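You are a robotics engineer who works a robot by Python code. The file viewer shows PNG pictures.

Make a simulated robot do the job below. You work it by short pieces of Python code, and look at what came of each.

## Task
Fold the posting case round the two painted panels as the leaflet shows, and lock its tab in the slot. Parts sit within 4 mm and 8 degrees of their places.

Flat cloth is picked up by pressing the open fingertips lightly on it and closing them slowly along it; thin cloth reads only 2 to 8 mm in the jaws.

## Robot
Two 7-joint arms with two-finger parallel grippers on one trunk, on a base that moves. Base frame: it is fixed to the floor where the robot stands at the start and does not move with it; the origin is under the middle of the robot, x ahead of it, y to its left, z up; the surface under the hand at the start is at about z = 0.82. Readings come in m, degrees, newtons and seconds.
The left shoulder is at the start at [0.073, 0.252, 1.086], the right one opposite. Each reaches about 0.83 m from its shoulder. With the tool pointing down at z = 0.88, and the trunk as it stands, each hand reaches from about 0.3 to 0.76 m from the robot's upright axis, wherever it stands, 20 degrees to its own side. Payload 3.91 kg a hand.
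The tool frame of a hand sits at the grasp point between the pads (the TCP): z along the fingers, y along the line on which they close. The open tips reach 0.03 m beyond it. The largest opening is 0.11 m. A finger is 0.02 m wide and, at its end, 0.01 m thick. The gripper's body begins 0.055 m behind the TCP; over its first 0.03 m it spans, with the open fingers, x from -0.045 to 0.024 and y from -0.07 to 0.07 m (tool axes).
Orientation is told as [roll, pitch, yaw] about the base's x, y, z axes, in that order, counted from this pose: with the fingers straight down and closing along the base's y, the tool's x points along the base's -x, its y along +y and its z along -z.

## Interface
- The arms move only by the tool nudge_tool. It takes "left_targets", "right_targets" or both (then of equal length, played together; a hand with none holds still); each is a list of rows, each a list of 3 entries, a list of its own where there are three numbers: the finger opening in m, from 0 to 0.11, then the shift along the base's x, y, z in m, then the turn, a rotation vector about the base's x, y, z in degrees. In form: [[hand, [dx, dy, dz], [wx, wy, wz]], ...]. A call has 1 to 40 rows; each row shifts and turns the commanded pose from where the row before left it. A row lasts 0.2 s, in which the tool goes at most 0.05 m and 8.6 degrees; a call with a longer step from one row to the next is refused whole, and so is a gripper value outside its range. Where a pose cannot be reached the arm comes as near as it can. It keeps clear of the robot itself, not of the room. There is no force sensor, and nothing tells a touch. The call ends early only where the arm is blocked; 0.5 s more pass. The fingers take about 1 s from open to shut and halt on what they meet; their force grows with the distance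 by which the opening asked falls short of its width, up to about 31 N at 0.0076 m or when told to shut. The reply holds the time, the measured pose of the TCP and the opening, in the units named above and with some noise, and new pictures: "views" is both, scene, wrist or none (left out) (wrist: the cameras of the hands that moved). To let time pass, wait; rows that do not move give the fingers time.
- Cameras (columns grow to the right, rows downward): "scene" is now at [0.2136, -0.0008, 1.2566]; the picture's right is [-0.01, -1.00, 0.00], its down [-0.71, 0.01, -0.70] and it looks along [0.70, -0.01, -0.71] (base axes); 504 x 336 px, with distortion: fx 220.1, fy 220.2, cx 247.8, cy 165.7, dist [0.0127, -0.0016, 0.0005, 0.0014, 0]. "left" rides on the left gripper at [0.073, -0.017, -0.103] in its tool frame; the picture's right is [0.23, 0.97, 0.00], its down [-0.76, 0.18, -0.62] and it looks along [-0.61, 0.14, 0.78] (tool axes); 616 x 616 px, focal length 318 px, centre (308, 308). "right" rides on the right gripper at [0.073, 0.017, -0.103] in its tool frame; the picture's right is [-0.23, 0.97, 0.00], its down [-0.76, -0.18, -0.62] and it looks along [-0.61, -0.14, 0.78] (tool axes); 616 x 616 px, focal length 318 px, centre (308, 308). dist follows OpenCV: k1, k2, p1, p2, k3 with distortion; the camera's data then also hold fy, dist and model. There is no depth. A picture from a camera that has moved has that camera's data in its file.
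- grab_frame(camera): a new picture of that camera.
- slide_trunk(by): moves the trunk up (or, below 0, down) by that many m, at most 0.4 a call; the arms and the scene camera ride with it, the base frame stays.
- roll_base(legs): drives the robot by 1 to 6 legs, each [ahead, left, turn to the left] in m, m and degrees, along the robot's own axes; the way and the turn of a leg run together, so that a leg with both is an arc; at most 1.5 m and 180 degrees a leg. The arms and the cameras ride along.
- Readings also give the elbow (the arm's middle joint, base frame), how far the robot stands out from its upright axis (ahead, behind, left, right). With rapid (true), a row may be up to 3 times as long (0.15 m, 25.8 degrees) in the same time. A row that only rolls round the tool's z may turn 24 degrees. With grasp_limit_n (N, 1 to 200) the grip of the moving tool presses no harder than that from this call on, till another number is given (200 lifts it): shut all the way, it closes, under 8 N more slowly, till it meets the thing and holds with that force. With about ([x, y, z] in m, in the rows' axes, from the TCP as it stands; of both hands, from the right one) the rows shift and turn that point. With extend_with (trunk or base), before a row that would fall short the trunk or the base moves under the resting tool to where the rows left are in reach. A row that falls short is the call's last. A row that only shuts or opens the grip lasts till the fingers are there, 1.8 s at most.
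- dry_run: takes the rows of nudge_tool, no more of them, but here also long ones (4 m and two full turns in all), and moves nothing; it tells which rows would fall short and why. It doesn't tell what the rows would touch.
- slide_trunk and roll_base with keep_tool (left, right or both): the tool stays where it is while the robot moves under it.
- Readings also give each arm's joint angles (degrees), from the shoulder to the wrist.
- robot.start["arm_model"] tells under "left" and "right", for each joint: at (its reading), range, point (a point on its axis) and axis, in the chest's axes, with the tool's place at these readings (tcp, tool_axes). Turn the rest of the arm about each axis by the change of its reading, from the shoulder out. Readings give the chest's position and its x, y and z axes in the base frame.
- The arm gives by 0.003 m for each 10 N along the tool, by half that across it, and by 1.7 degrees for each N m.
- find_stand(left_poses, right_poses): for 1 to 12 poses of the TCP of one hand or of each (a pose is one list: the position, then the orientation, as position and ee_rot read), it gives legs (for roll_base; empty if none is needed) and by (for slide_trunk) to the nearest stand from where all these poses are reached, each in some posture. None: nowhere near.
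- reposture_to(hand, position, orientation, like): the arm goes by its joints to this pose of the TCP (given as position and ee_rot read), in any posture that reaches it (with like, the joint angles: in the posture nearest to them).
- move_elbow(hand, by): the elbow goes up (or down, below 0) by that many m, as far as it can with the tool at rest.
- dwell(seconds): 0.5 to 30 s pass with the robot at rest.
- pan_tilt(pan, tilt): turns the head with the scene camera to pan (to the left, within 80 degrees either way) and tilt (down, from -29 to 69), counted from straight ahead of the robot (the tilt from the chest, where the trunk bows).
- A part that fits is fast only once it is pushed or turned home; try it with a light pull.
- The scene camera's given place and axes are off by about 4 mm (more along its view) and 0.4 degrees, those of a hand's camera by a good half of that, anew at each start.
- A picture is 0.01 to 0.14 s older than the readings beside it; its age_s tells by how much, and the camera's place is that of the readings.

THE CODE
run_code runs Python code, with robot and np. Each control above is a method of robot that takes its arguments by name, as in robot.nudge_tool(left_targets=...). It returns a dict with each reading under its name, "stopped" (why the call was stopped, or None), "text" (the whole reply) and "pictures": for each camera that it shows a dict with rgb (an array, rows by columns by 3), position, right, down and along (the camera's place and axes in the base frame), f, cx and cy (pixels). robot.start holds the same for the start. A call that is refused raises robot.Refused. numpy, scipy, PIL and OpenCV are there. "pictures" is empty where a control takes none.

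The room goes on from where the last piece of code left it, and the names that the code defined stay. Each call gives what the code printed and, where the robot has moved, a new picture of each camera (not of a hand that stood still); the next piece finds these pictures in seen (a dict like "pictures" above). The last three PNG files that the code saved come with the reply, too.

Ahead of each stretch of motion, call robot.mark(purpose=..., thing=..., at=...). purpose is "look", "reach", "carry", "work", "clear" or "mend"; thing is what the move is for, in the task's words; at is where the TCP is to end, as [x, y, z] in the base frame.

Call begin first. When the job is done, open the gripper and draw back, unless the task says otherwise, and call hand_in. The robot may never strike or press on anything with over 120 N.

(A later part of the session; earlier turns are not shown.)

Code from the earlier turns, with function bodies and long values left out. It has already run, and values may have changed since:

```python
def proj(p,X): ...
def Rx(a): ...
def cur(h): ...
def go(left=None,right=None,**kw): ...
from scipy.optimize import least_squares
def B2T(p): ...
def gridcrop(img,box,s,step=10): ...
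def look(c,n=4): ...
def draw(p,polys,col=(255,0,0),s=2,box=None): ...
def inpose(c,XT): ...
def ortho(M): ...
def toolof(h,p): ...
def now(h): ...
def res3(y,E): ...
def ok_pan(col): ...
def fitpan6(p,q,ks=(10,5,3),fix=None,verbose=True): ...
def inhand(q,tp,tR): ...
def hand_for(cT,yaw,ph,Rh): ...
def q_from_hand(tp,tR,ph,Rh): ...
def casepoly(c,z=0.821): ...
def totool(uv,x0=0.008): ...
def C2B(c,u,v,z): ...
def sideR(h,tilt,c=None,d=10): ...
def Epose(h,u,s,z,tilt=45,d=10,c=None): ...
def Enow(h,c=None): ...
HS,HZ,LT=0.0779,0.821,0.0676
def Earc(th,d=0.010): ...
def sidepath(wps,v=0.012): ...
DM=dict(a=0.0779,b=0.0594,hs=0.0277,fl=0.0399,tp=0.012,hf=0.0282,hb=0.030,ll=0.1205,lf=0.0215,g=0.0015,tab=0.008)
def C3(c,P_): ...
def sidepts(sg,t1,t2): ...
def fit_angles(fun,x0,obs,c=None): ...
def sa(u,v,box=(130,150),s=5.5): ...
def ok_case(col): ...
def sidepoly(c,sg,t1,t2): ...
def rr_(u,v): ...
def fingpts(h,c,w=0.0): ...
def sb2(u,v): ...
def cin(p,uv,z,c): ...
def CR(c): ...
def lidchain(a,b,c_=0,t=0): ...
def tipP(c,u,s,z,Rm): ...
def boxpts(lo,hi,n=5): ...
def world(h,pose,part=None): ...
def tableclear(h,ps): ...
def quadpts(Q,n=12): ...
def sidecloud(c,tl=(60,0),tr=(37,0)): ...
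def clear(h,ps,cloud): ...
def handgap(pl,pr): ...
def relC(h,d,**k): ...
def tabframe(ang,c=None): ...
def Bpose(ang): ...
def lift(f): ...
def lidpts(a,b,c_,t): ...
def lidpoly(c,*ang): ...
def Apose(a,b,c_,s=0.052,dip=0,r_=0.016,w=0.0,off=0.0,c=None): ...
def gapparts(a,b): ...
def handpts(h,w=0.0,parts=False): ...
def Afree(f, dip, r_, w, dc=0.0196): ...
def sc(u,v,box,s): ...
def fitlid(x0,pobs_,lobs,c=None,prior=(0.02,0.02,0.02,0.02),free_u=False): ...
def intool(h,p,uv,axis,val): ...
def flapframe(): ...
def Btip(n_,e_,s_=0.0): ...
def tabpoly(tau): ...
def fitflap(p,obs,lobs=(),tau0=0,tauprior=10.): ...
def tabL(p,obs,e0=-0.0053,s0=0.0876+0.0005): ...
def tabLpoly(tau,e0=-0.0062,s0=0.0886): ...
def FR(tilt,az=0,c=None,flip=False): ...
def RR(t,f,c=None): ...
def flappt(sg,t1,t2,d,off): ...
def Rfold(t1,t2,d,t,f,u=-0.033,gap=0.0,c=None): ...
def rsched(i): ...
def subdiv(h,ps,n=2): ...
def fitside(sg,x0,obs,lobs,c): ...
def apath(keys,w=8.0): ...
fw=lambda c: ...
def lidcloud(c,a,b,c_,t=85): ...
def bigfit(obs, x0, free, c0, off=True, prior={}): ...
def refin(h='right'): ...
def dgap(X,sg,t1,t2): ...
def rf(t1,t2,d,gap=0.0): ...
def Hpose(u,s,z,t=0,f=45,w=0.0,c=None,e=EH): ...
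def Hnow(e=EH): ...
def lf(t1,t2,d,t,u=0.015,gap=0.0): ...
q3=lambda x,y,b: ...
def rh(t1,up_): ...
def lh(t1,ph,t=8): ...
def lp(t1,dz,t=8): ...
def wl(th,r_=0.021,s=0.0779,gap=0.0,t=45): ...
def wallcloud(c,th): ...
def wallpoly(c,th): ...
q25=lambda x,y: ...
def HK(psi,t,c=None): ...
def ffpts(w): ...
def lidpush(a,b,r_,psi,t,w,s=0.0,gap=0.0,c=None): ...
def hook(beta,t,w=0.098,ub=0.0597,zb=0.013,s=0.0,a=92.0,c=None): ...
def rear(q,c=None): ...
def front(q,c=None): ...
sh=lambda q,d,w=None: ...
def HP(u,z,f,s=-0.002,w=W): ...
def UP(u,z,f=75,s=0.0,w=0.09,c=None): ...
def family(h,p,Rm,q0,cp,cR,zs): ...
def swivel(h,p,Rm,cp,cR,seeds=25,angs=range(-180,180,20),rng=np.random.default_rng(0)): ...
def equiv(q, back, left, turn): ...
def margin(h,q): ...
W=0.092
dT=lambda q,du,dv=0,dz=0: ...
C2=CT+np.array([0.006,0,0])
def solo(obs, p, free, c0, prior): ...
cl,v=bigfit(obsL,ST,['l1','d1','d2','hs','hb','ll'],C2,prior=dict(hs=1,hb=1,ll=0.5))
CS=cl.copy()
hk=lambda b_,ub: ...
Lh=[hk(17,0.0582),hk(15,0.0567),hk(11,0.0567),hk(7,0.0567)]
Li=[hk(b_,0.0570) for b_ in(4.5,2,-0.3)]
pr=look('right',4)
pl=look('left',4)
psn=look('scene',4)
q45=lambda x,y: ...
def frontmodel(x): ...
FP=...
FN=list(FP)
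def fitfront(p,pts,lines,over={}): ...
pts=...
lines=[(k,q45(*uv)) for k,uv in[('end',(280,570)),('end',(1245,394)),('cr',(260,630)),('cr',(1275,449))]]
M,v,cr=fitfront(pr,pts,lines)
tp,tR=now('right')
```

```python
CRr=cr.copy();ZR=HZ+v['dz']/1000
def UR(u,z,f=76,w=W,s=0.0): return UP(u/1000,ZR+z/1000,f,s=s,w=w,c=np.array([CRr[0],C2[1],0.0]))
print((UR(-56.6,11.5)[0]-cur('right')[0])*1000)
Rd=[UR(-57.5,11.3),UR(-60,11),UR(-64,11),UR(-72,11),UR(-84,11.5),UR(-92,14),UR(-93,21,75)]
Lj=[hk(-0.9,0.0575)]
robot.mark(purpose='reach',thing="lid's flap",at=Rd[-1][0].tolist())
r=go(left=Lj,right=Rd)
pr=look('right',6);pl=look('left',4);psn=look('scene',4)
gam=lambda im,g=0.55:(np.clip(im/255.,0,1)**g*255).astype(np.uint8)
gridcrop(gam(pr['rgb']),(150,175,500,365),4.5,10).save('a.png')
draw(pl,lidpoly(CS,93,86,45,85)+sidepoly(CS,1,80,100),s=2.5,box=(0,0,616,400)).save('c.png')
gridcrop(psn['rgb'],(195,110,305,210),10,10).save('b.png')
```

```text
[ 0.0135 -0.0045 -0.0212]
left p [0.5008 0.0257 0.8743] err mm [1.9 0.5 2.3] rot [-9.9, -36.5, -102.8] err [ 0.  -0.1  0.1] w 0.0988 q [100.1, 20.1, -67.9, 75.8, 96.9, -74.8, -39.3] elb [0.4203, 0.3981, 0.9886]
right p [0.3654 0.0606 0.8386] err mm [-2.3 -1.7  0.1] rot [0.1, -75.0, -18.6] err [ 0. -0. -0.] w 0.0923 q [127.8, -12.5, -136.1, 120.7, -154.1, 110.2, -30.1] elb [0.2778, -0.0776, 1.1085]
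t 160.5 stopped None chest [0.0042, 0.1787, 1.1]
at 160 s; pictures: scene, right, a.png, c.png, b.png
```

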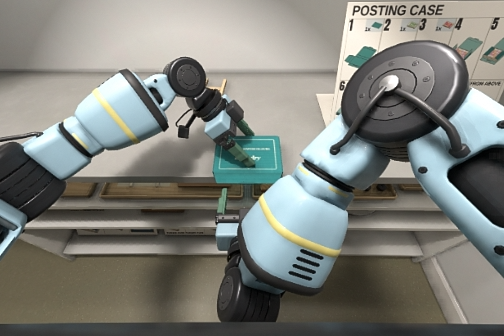

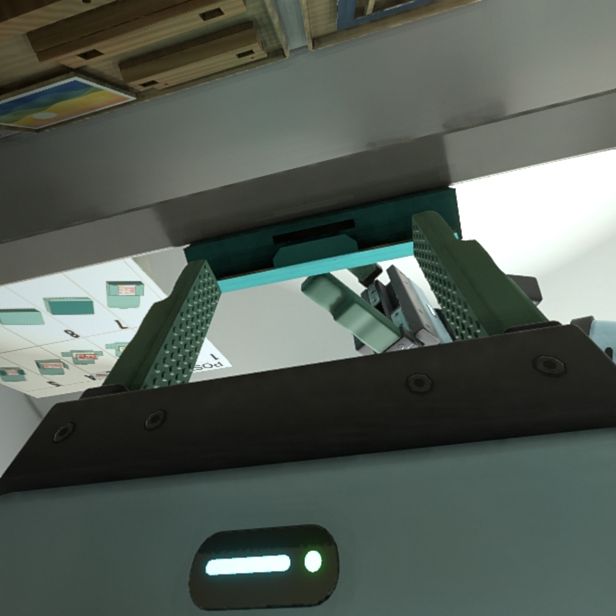

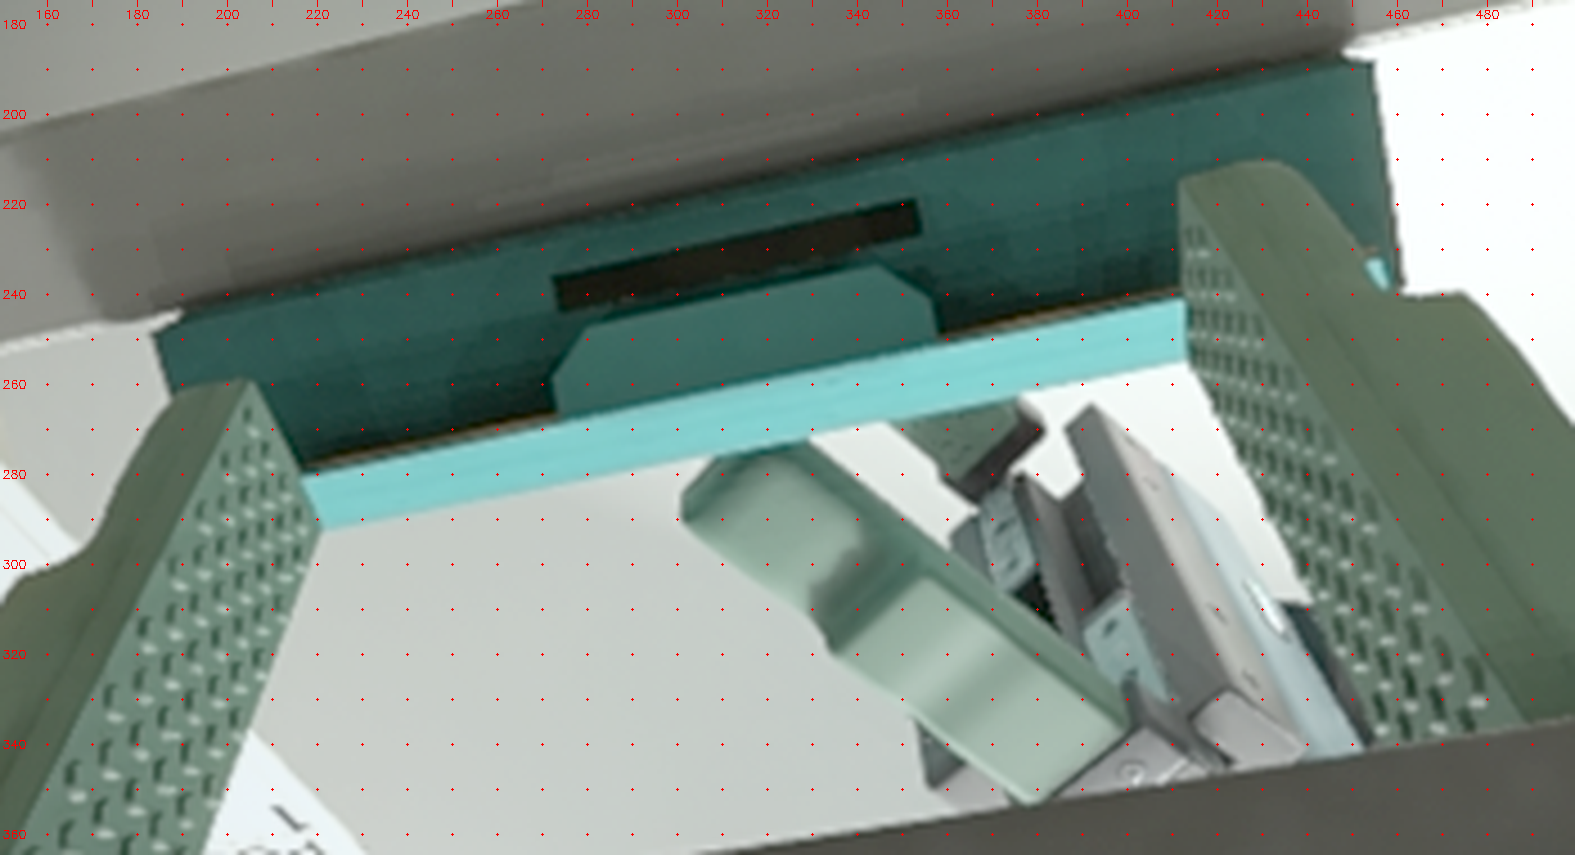

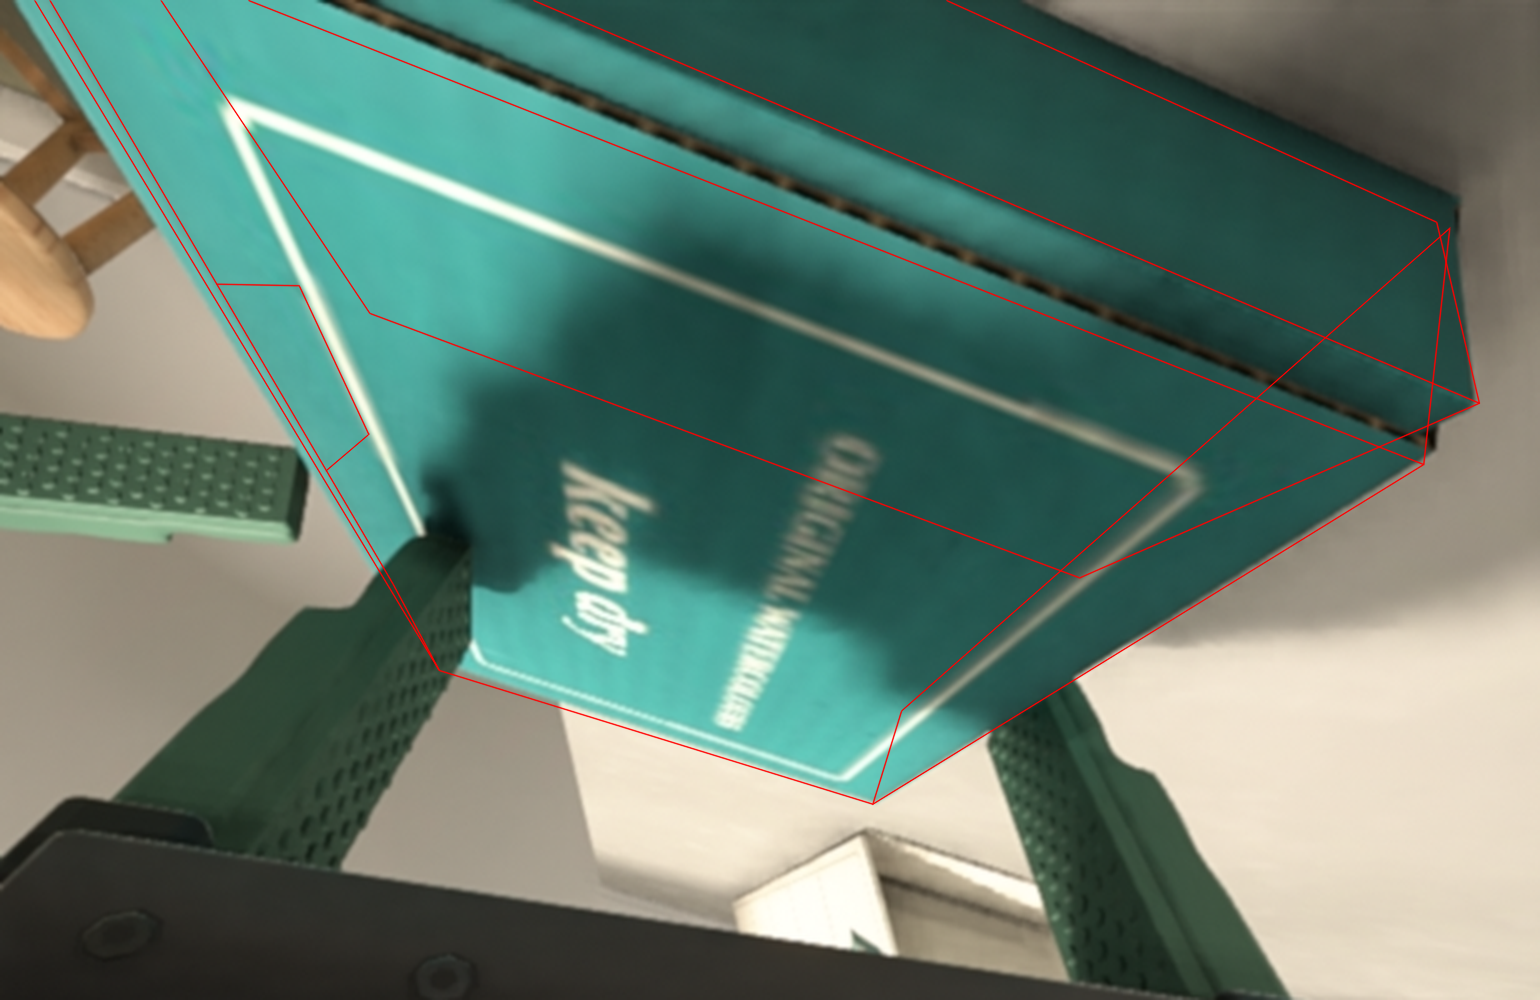

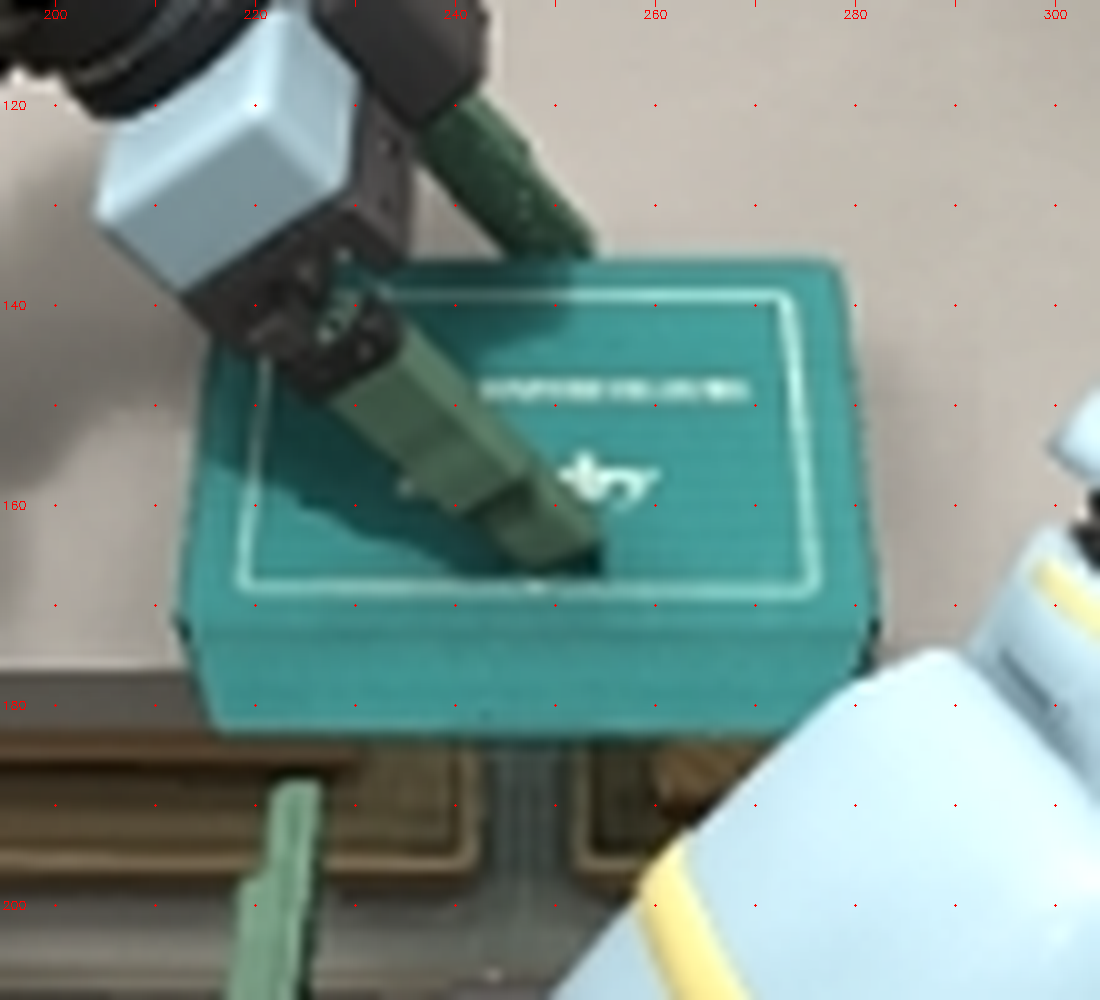

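```python
qa=lambda x,y:((x+.5)/4.5-.5+150,(y+.5)/4.5-.5+175)
pts=[(k,qa(*uv)) for k,uv in[('tipr',(587,325)),('tipl',(878,262)),('chr',(551,378)),('chl',(933,302)),('rootr',(558,413)),('rootl',(939,339)),('s0r',(553,277)),('s1r',(559,312)),('s0l',(916,198)),('s1l',(921,234)),('baser',(154,334)),('basel',(1373,61))]]
lines=[(k,qa(*uv)) for k,uv in[('end',(303,474)),('end',(1185,296)),('cr',(322,531)),('cr',(1187,360))]]
OV=dict(du=(-3,2),ds=(1,2),dz=(-1,2),th=(82,4),s0=(3.4,0.2),s1=(8.0,0.2),cu=(-63.5,1),cz=(30.5,2),g=(41,4),tau=(83,3),lf=(22.8,0.3),tl=(10,0.2),tw=(17.1,0.2),cl=(5.7,0.2))
M,v,cr=fitfront(pr,pts,lines,OV)
tp,tR=now('right')
for y_ in(0.046,-0.046): print('finger upper edge',(inpose(cr,B2T(tp+tR@np.array([-0.01,y_,0.03])))*1000-[0,0,821+v['dz']]).round(1))
def tabtip(v,g,cz=None):
    a=np.radians(g);t=np.radians(g+v['tau']);K=np.array([v['cu'],v['cz'] if cz is None else cz]);R_=K+v['lf']*np.array([-np.cos(a),-np.sin(a)]);T_=R_+v['tl']*np.array([-np.cos(t),-np.sin(t)]);nt=np.array([-np.sin(t),np.cos(t)])
    return R_.round(1),(T_+0.75*nt).round(1),(T_-0.75*nt).round(1)
for g in(41,50,60,65,70,75,80,85,90,95): print(g,tabtip(v,g))
```

```text
du -0.9(0.4) ds -0.1(0.3) dz -0.7(0.2) yaw -0.1(0.2) th 80.6(3.7) s0 3.6(0.2) s1 8.1(0.2) cu -64.2(0.7) cz 29.0(0.3) g 35.0(0.7) tau 83.4(2.6) lf 22.8(0.3) tl 9.9(0.1) tw 17.1(0.1) cl 5.7(0.2)
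[-0.1 -0.3 -0.1 -0.   0.4  0.3 -0.5 -0.2  0.1  0.4 -0.3 -0.3 -0.  -0.3  0.5 -0.3 -0.  -0.3  0.3 -0.1 -0.6  0.1  0.3  0.8  0.1 -0.1 -0.1  0.2]
finger upper edge [-94.5  44.6  20.1]
finger upper edge [-94.7 -47.4  20.2]
41 (array([-81.4,  14. ]), array([-76.4,   5.4]), array([-75.2,   6.2]))
50 (array([-78.9,  11.5]), array([-72.6,   3.7]), array([-71.5,   4.8]))
60 (array([-75.6,   9.2]), array([-68.1,   2.7]), array([-67.2,   3.9]))
65 (array([-73.8,   8.3]), array([-65.8,   2.4]), array([-65. ,   3.7]))
70 (array([-72. ,   7.5]), array([-63.4,   2.4]), array([-62.8,   3.7]))
75 (array([-70.1,   6.9]), array([-61.1,   2.5]), array([-60.6,   3.9]))
80 (array([-68.1,   6.5]), array([-58.8,   2.9]), array([-58.4,   4.3]))
85 (array([-66.2,   6.2]), array([-56.6,   3.5]), array([-56.3,   4.9]))
90 (array([-64.2,   6.1]), array([-54.4,   4.2]), array([-54.2,   5.7]))
95 (array([-62.2,   6.2]), array([-52.3,   5.2]), array([-52.2,   6.7]))
at 160 s; pictures: none, as the robot has not moved
```

```python
Re=[UR(-86,21,75),UR(-80.5,21,75),UR(-77.5,20,75),UR(-75,19,75),UR(-72.7,18.5,75)]
Lk=[cur('left')]*3+[hk(-0.2,0.0575),hk(0.4,0.0575)]
robot.mark(purpose='work',thing='tab',at=UR(-60,15,75)[0].tolist())
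r=go(left=Lk,right=Re)
pr=look('right',8);pl=look('left',4)
gridcrop(gam(pr['rgb']),(150,175,500,365),4.5,10).save('a.png')
gridcrop(gam(pr['rgb']),(250,205,390,305),10,10).save('b.png')
```

```text
left p [0.5018 0.0249 0.8752] err mm [ 2.1 -0.   2.2] rot [-11.4, -36.5, -102.1] err [-0.1 -0.2 -0.1] w 0.0984 q [100.3, 19.5, -67.7, 74.1, 98.0, -76.0, -39.9] elb [0.4194, 0.3977, 0.989]
right p [0.3849 0.0554 0.8362] err mm [-2.1 -0.4  0.2] rot [0.3, -74.9, -18.8] err [ 0.1  0.1 -0. ] w 0.0923 q [128.6, -11.5, -136.8, 118.1, -154.9, 106.5, -31.1] elb [0.2751, -0.0843, 1.1125]
t 162.0 stopped None chest [0.0042, 0.1786, 1.1]
at 162 s; pictures: scene, right, a.png, b.png
```

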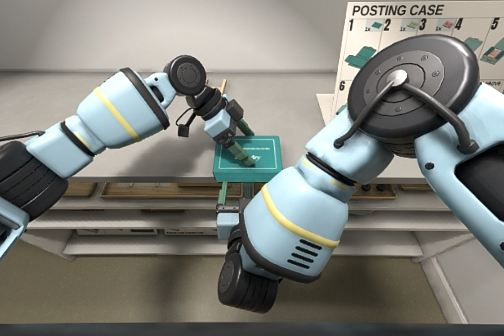

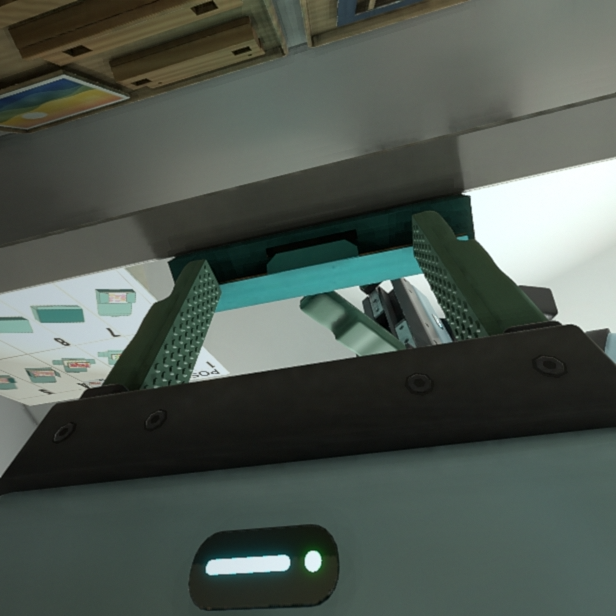

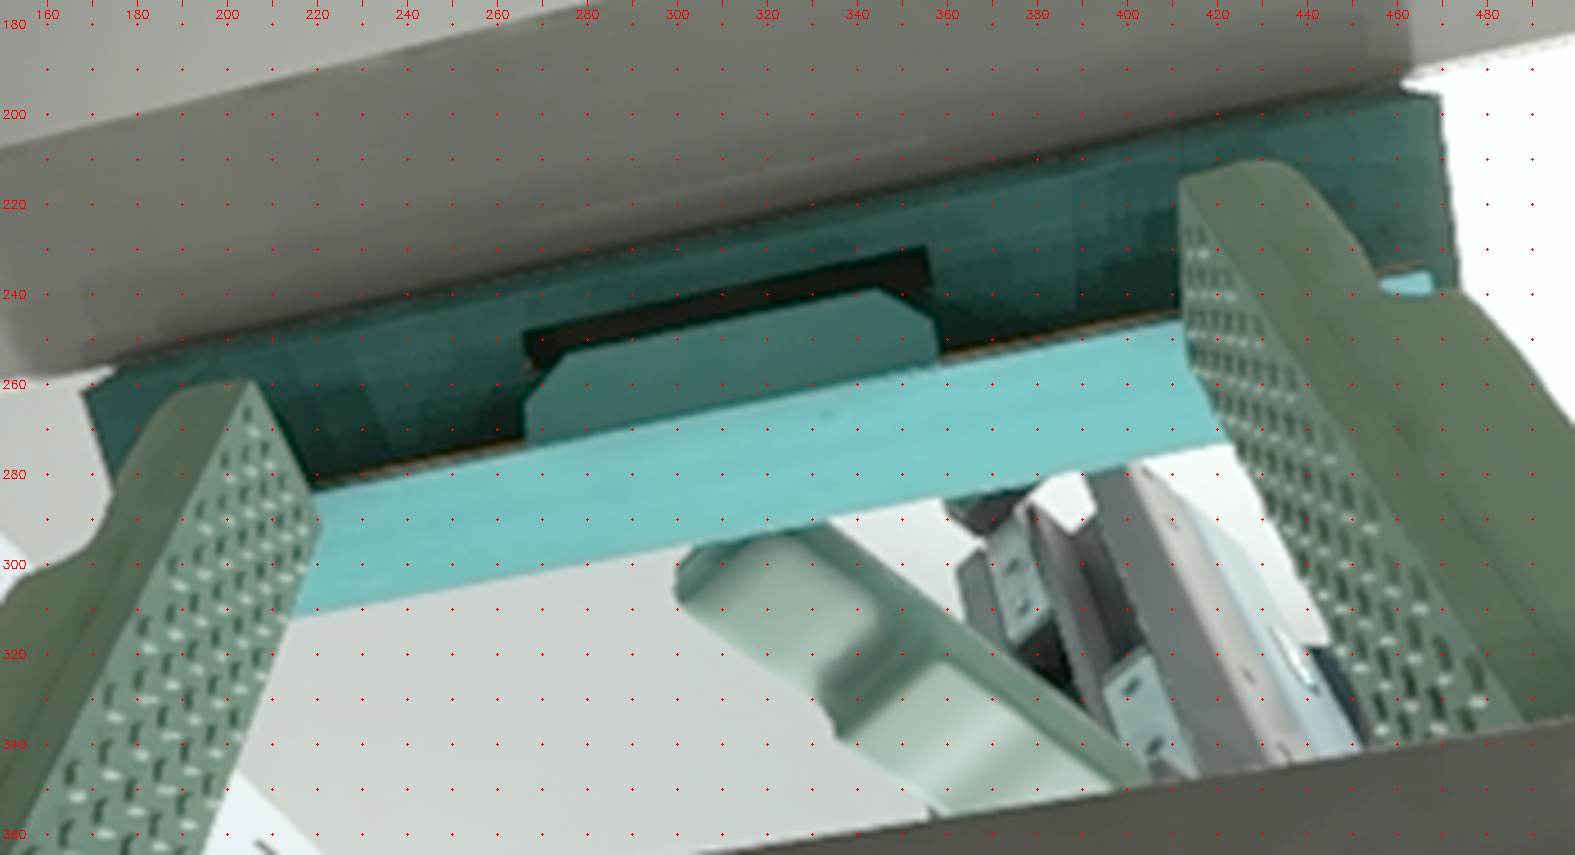

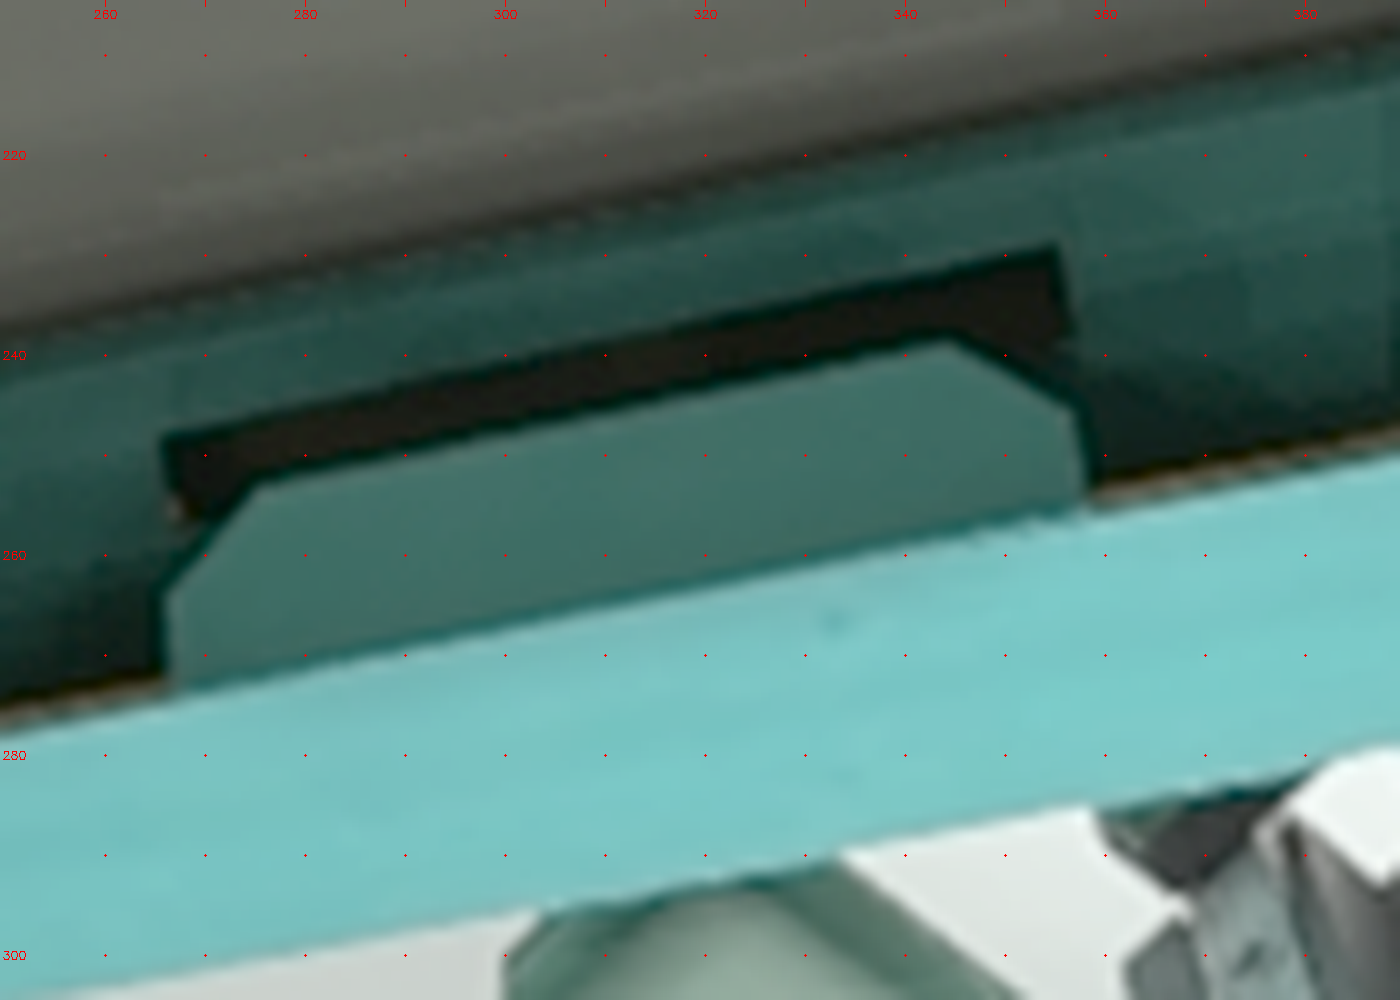

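```python
qb=lambda x,y:((x+.5)/10-.5+250,(y+.5)/10-.5+205)
pts=[(k,qb(*uv)) for k,uv in[('tipr',(254,484)),('tipl',(950,333)),('chr',(161,597)),('chl',(1078,410)),('rootr',(169,693)),('rootl',(1090,515)),('s0r',(163,438)),('s1r',(175,523)),('s0l',(1059,246)),('s1l',(1073,333))]]+[(k,qa(*uv)) for k,uv in[('baser',(81,392)),('basel',(1439,94))]]
lines=[(k,qa(*uv)) for k,uv in[('end',(312,491)),('end',(1181,319)),('cr',(291,619)),('cr',(1232,443))]]
OV.update(du=(-1,2),th=(85,3),g=(55,6),cu=(-63,1.5),s0=(3.5,0.2))
M,v,cr=fitfront(pr,pts,lines,OV)
tp,tR=now('right')
for y_ in(0.046,-0.046): print('finger upper edge',(inpose(cr,B2T(tp+tR@np.array([-0.01,y_,0.03])))*1000-[0,0,821+v['dz']]).round(1))
for g in(v['g'],60,65,70,75,80,85,90): print(round(g),tabtip(v,g))
```

```text
du -0.3(0.3) ds 0.7(0.2) dz -1.7(0.1) yaw 0.1(0.2) th 82.7(2.8) s0 3.7(0.2) s1 8.1(0.2) cu -63.9(0.7) cz 31.2(0.3) g 54.4(0.8) tau 79.9(2.1) lf 22.9(0.3) tl 10.2(0.2) tw 17.1(0.1) cl 5.5(0.2)
[-0.2 -0.2 -0.2  0.2  0.1  0.4 -0.6  0.3 -0.  -0.6 -0.  -1.4 -0.1 -0.3  0.8 -0.4 -0.2 -0.3 -0.1 -0.1 -0.2  0.3  0.5  0.6  1.1  0.4  0.1 -0.2]
finger upper edge [-73.5  45.4  18.4]
finger upper edge [-73.9 -46.6  18.2]
54 (array([-77.2,  12.6]), array([-70.6,   4.8]), array([-69.5,   5.9]))
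60 (array([-75.3,  11.4]), array([-68. ,   4.3]), array([-67. ,   5.4]))
65 (array([-73.5,  10.5]), array([-65.6,   4. ]), array([-64.8,   5.3]))
70 (array([-71.7,   9.7]), array([-63.3,   4. ]), array([-62.5,   5.3]))
75 (array([-69.8,   9.1]), array([-60.9,   4.1]), array([-60.2,   5.5]))
80 (array([-67.8,   8.7]), array([-58.5,   4.5]), array([-58. ,   5.9]))
85 (array([-65.9,   8.4]), array([-56.2,   5.1]), array([-55.8,   6.5]))
90 (array([-63.9,   8.4]), array([-54. ,   5.8]), array([-53.7,   7.3]))
at 162 s; pictures: none, as the robot has not moved
```

```python
Rf=[UR(-71.5,18.2,75),UR(-69.3,17.6,75),UR(-67,17,75),UR(-64.8,16.5,75)]
Ll=[hk(0.8,0.0575)]
r=go(left=Ll,right=Rf)
pr=look('right',8);pl=look('left',4)
gridcrop(gam(pr['rgb']),(150,175,500,365),4.5,10).save('a.png')
gridcrop(gam(pr['rgb']),(250,205,390,305),10,10).save('b.png')
```

```text
left p [0.5019 0.0249 0.8754] err mm [1.9 0.1 2.1] rot [-11.7, -36.5, -101.8] err [-0.2 -0.3  0.1] w 0.0988 q [100.3, 19.4, -67.6, 74.0, 98.0, -76.0, -39.9] elb [0.4194, 0.3963, 0.9896]
right p [0.3919 0.052  0.8347] err mm [-2.5 -1.3  0.7] rot [0.1, -74.8, -18.7] err [ 0.1  0.2 -0.1] w 0.0923 q [128.7, -11.2, -137.3, 117.0, -155.4, 105.0, -31.4] elb [0.2753, -0.0876, 1.1116]
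t 163.3 stopped None chest [0.0042, 0.1786, 1.1]
at 163 s; pictures: scene, right, a.png, b.png
```

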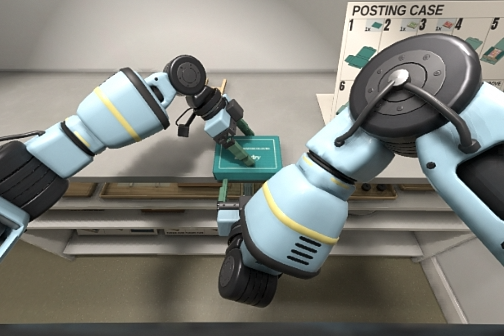

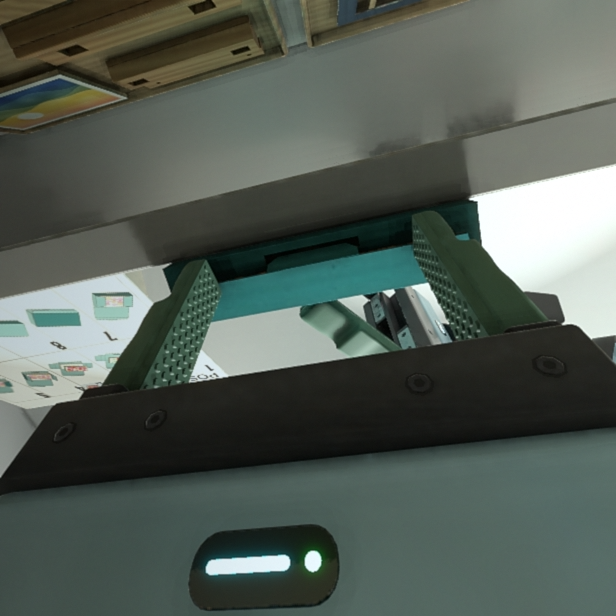

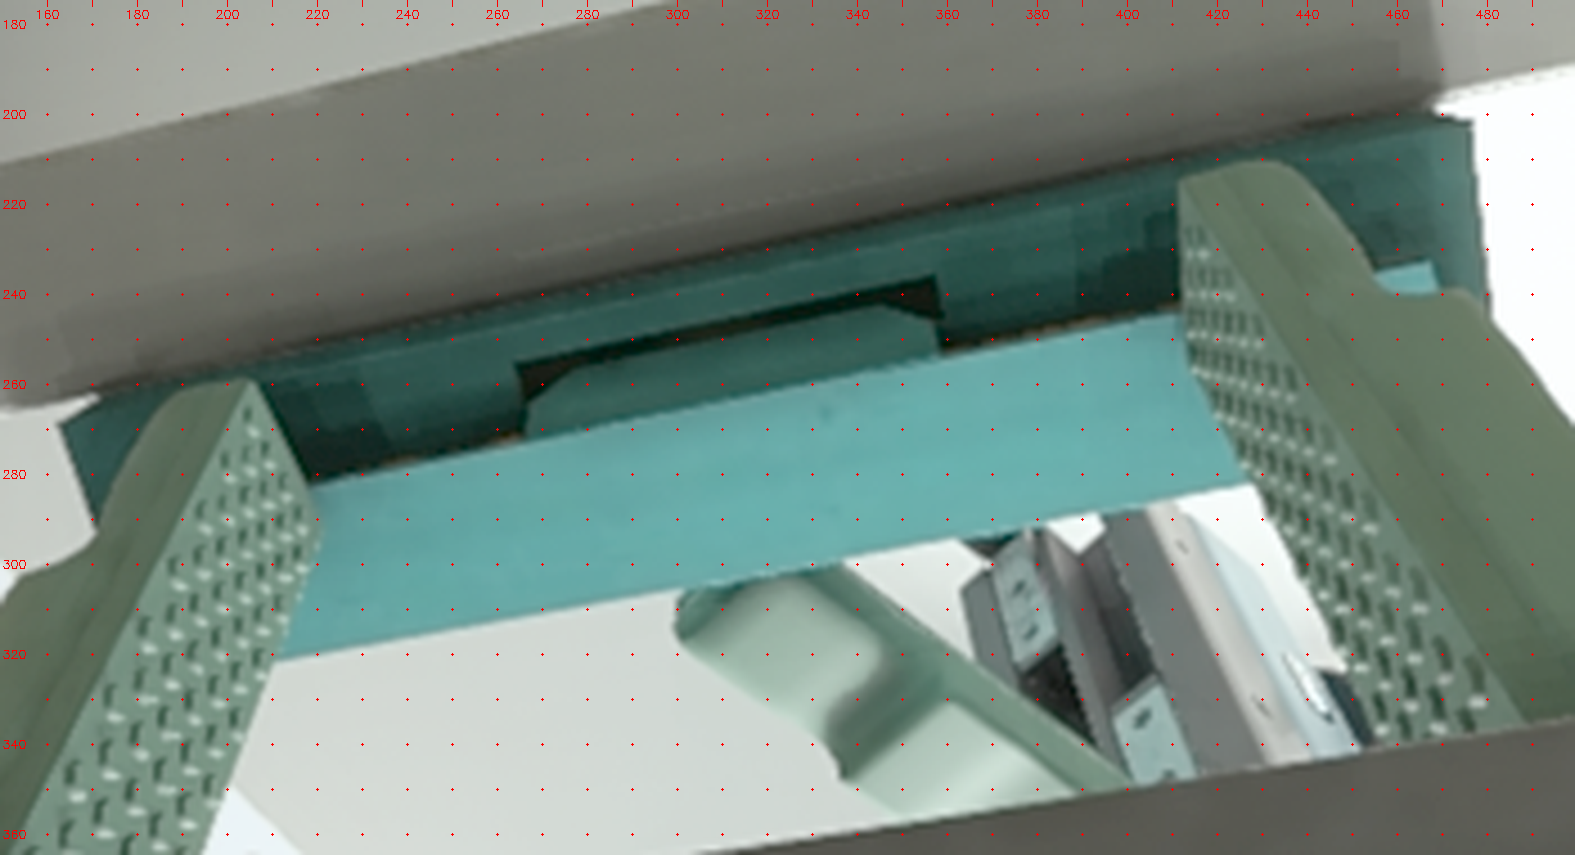

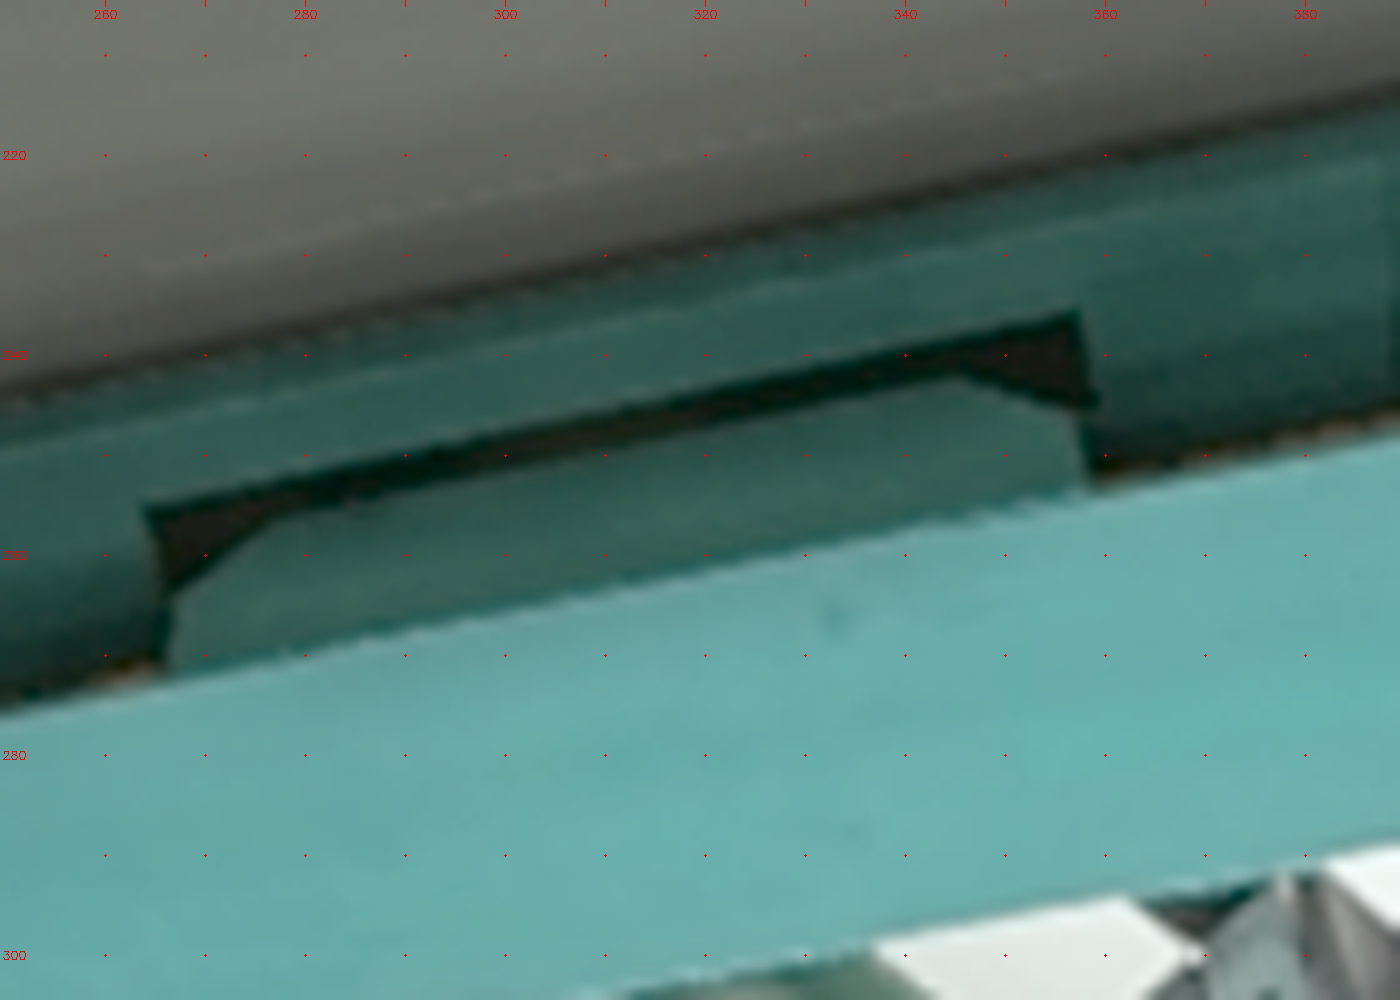

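```python
pts=[(k,qb(*uv)) for k,uv in[('tipr',(283,514)),('tipl',(958,374)),('chr',(172,594)),('chl',(1078,413)),('rootr',(166,673)),('rootl',(1090,492)),('s0r',(145,510)),('s0l',(1079,311)),('s1l',(1098,405))]]+[(k,qa(*uv)) for k,uv in[('baser',(61,424)),('basel',(1471,119))]]
lines=[(k,qa(*uv)) for k,uv in[('end',(309,487)),('end',(1181,312)),('cr',(275,661)),('cr',(1253,483))]]
OV.update(du=(0,2),th=(87,3),g=(72,6),cu=(-63,1.5),tau=(82,2))
M,v,cr=fitfront(pr,pts,lines,OV);print(tabtip(v,v['g']))
Rg=[UR(-63,16,75),UR(-61.2,15.3,75),UR(-59.5,14.6,75)]
Lm=[cur('left'),hk(0.5,0.0575),hk(0.0,0.0575)]
r=go(left=Lm,right=Rg)
pr=look('right',8);pl=look('left',4)
gridcrop(gam(pr['rgb']),(150,175,500,365),4.5,10).save('a.png')
gridcrop(gam(pr['rgb']),(250,205,390,305),10,10).save('b.png')
```

```text
du -1.3(0.3) ds 1.6(0.2) dz -1.7(0.1) yaw 0.2(0.2) th 85.0(2.9) s0 3.7(0.1) s1 8.1(0.2) cu -63.6(0.7) cz 32.0(0.3) g 73.5(1.2) tau 81.9(1.5) lf 22.8(0.3) tl 10.2(0.2) tw 17.0(0.1) cl 5.4(0.2)
[-0.6 -0.2 -0.3 -0.3  0.2  0.9 -0.2  0.5  0.3 -0.4 -0.  -1.   0.6 -0.6 -0.  -0.2 -0.4 -0.4 -0.1  0.2  0.4  0.8  0.3  0.2  0.1 -0.1]
(array([-70. ,  10.1]), array([-61.1,   5.2]), array([-60.4,   6.5]))
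left p [0.5023 0.025  0.8748] err mm [ 2.8 -0.   2.1] rot [-10.5, -36.4, -102.5] err [-0.  -0.6  0.1] w 0.0988 q [100.2, 19.7, -67.7, 74.6, 97.4, -75.4, -39.8] elb [0.4209, 0.3971, 0.9852]
right p [0.3974 0.0506 0.832 ] err mm [-2.1 -1.  -0.1] rot [0.1, -74.9, -18.4] err [0.1 0.1 0.2] w 0.0923 q [128.7, -11.1, -137.7, 116.1, -155.8, 104.0, -31.5] elb [0.2753, -0.0876, 1.1116]
t 164.2 stopped None chest [0.0041, 0.1786, 1.1]
at 164 s; pictures: scene, right, a.png, b.png
```

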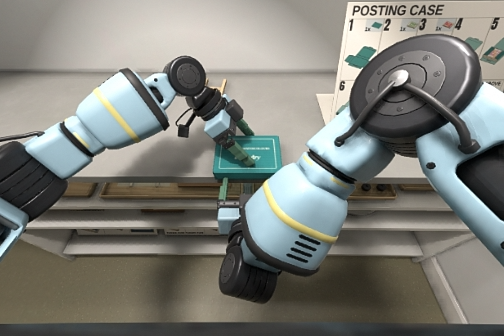

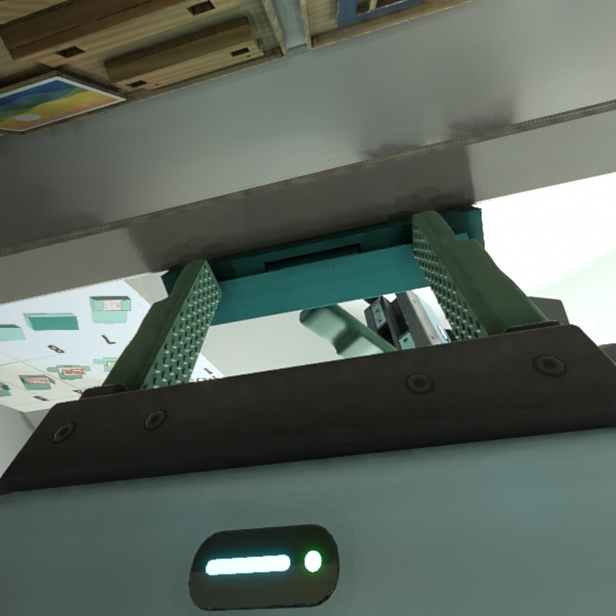

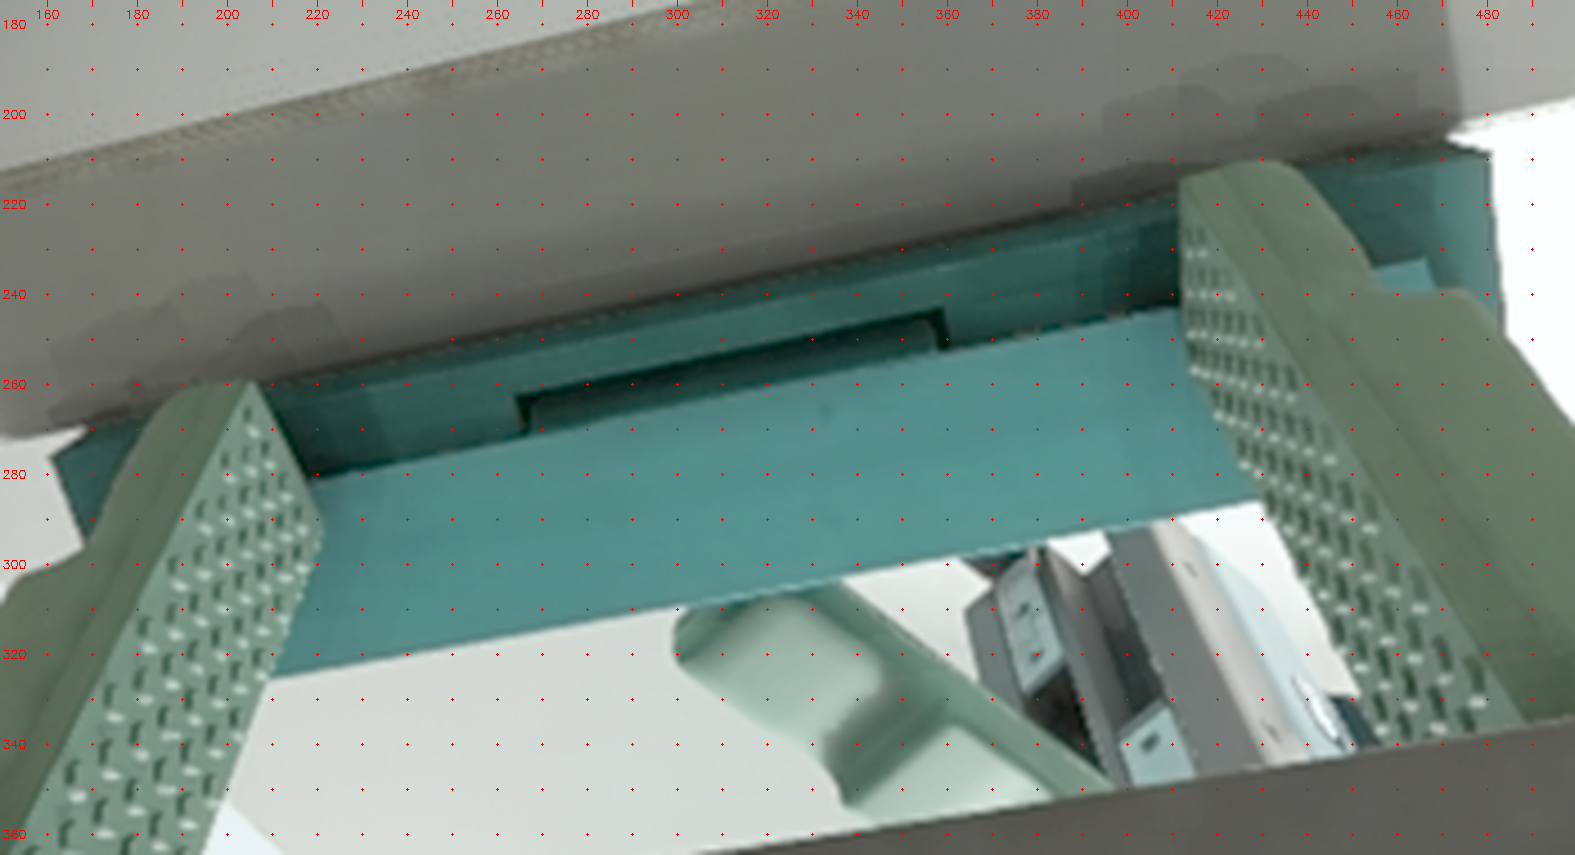

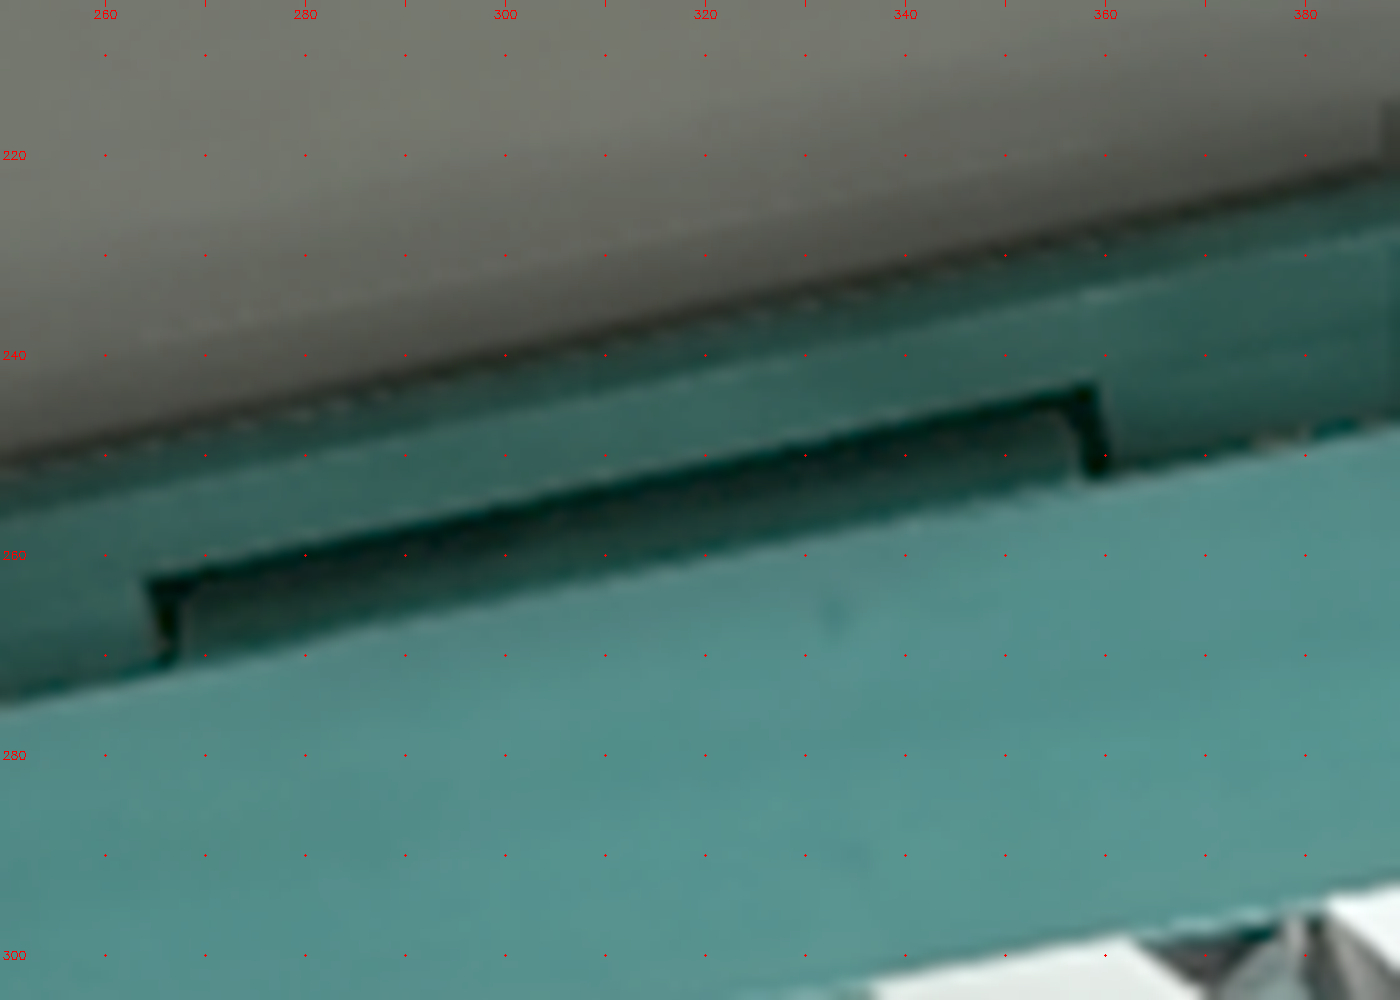

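```python
Rh=[UR(-58,13.9,75),UR(-56.3,13.3,75),UR(-54.5,13,75)]
Ln=[hk(-0.7,0.0575),hk(-1.3,0.0575)]
r=go(left=Ln,right=Rh)
pr=look('right',8);pl=look('left',4);psn=look('scene',4)
gridcrop(gam(pr['rgb']),(150,175,500,365),4.5,10).save('a.png')
gridcrop(gam(pr['rgb']),(250,205,390,305),10,10).save('b.png')
gridcrop(psn['rgb'],(195,110,305,210),10,10).save('c.png')
```

```text
left p [0.5021 0.0251 0.8752] err mm [ 3.4 -0.2  3.6] rot [-9.2, -36.9, -103.0] err [-0.3 -0.2  0.3] w 0.0992 q [100.0, 20.2, -67.7, 75.9, 96.6, -74.5, -39.4] elb [0.4187, 0.4007, 0.9898]
right p [0.3987 0.05   0.8313] err mm [-5.5 -0.1  0.8] rot [0.1, -74.9, -18.4] err [0.1 0.1 0.2] w 0.0923 q [128.7, -11.0, -137.9, 115.7, -156.0, 103.5, -31.6] elb [0.2738, -0.087, 1.1134]
t 165.1 stopped None chest [0.0039, 0.1787, 1.1001]
at 165 s; pictures: scene, a.png, b.png, c.png
```

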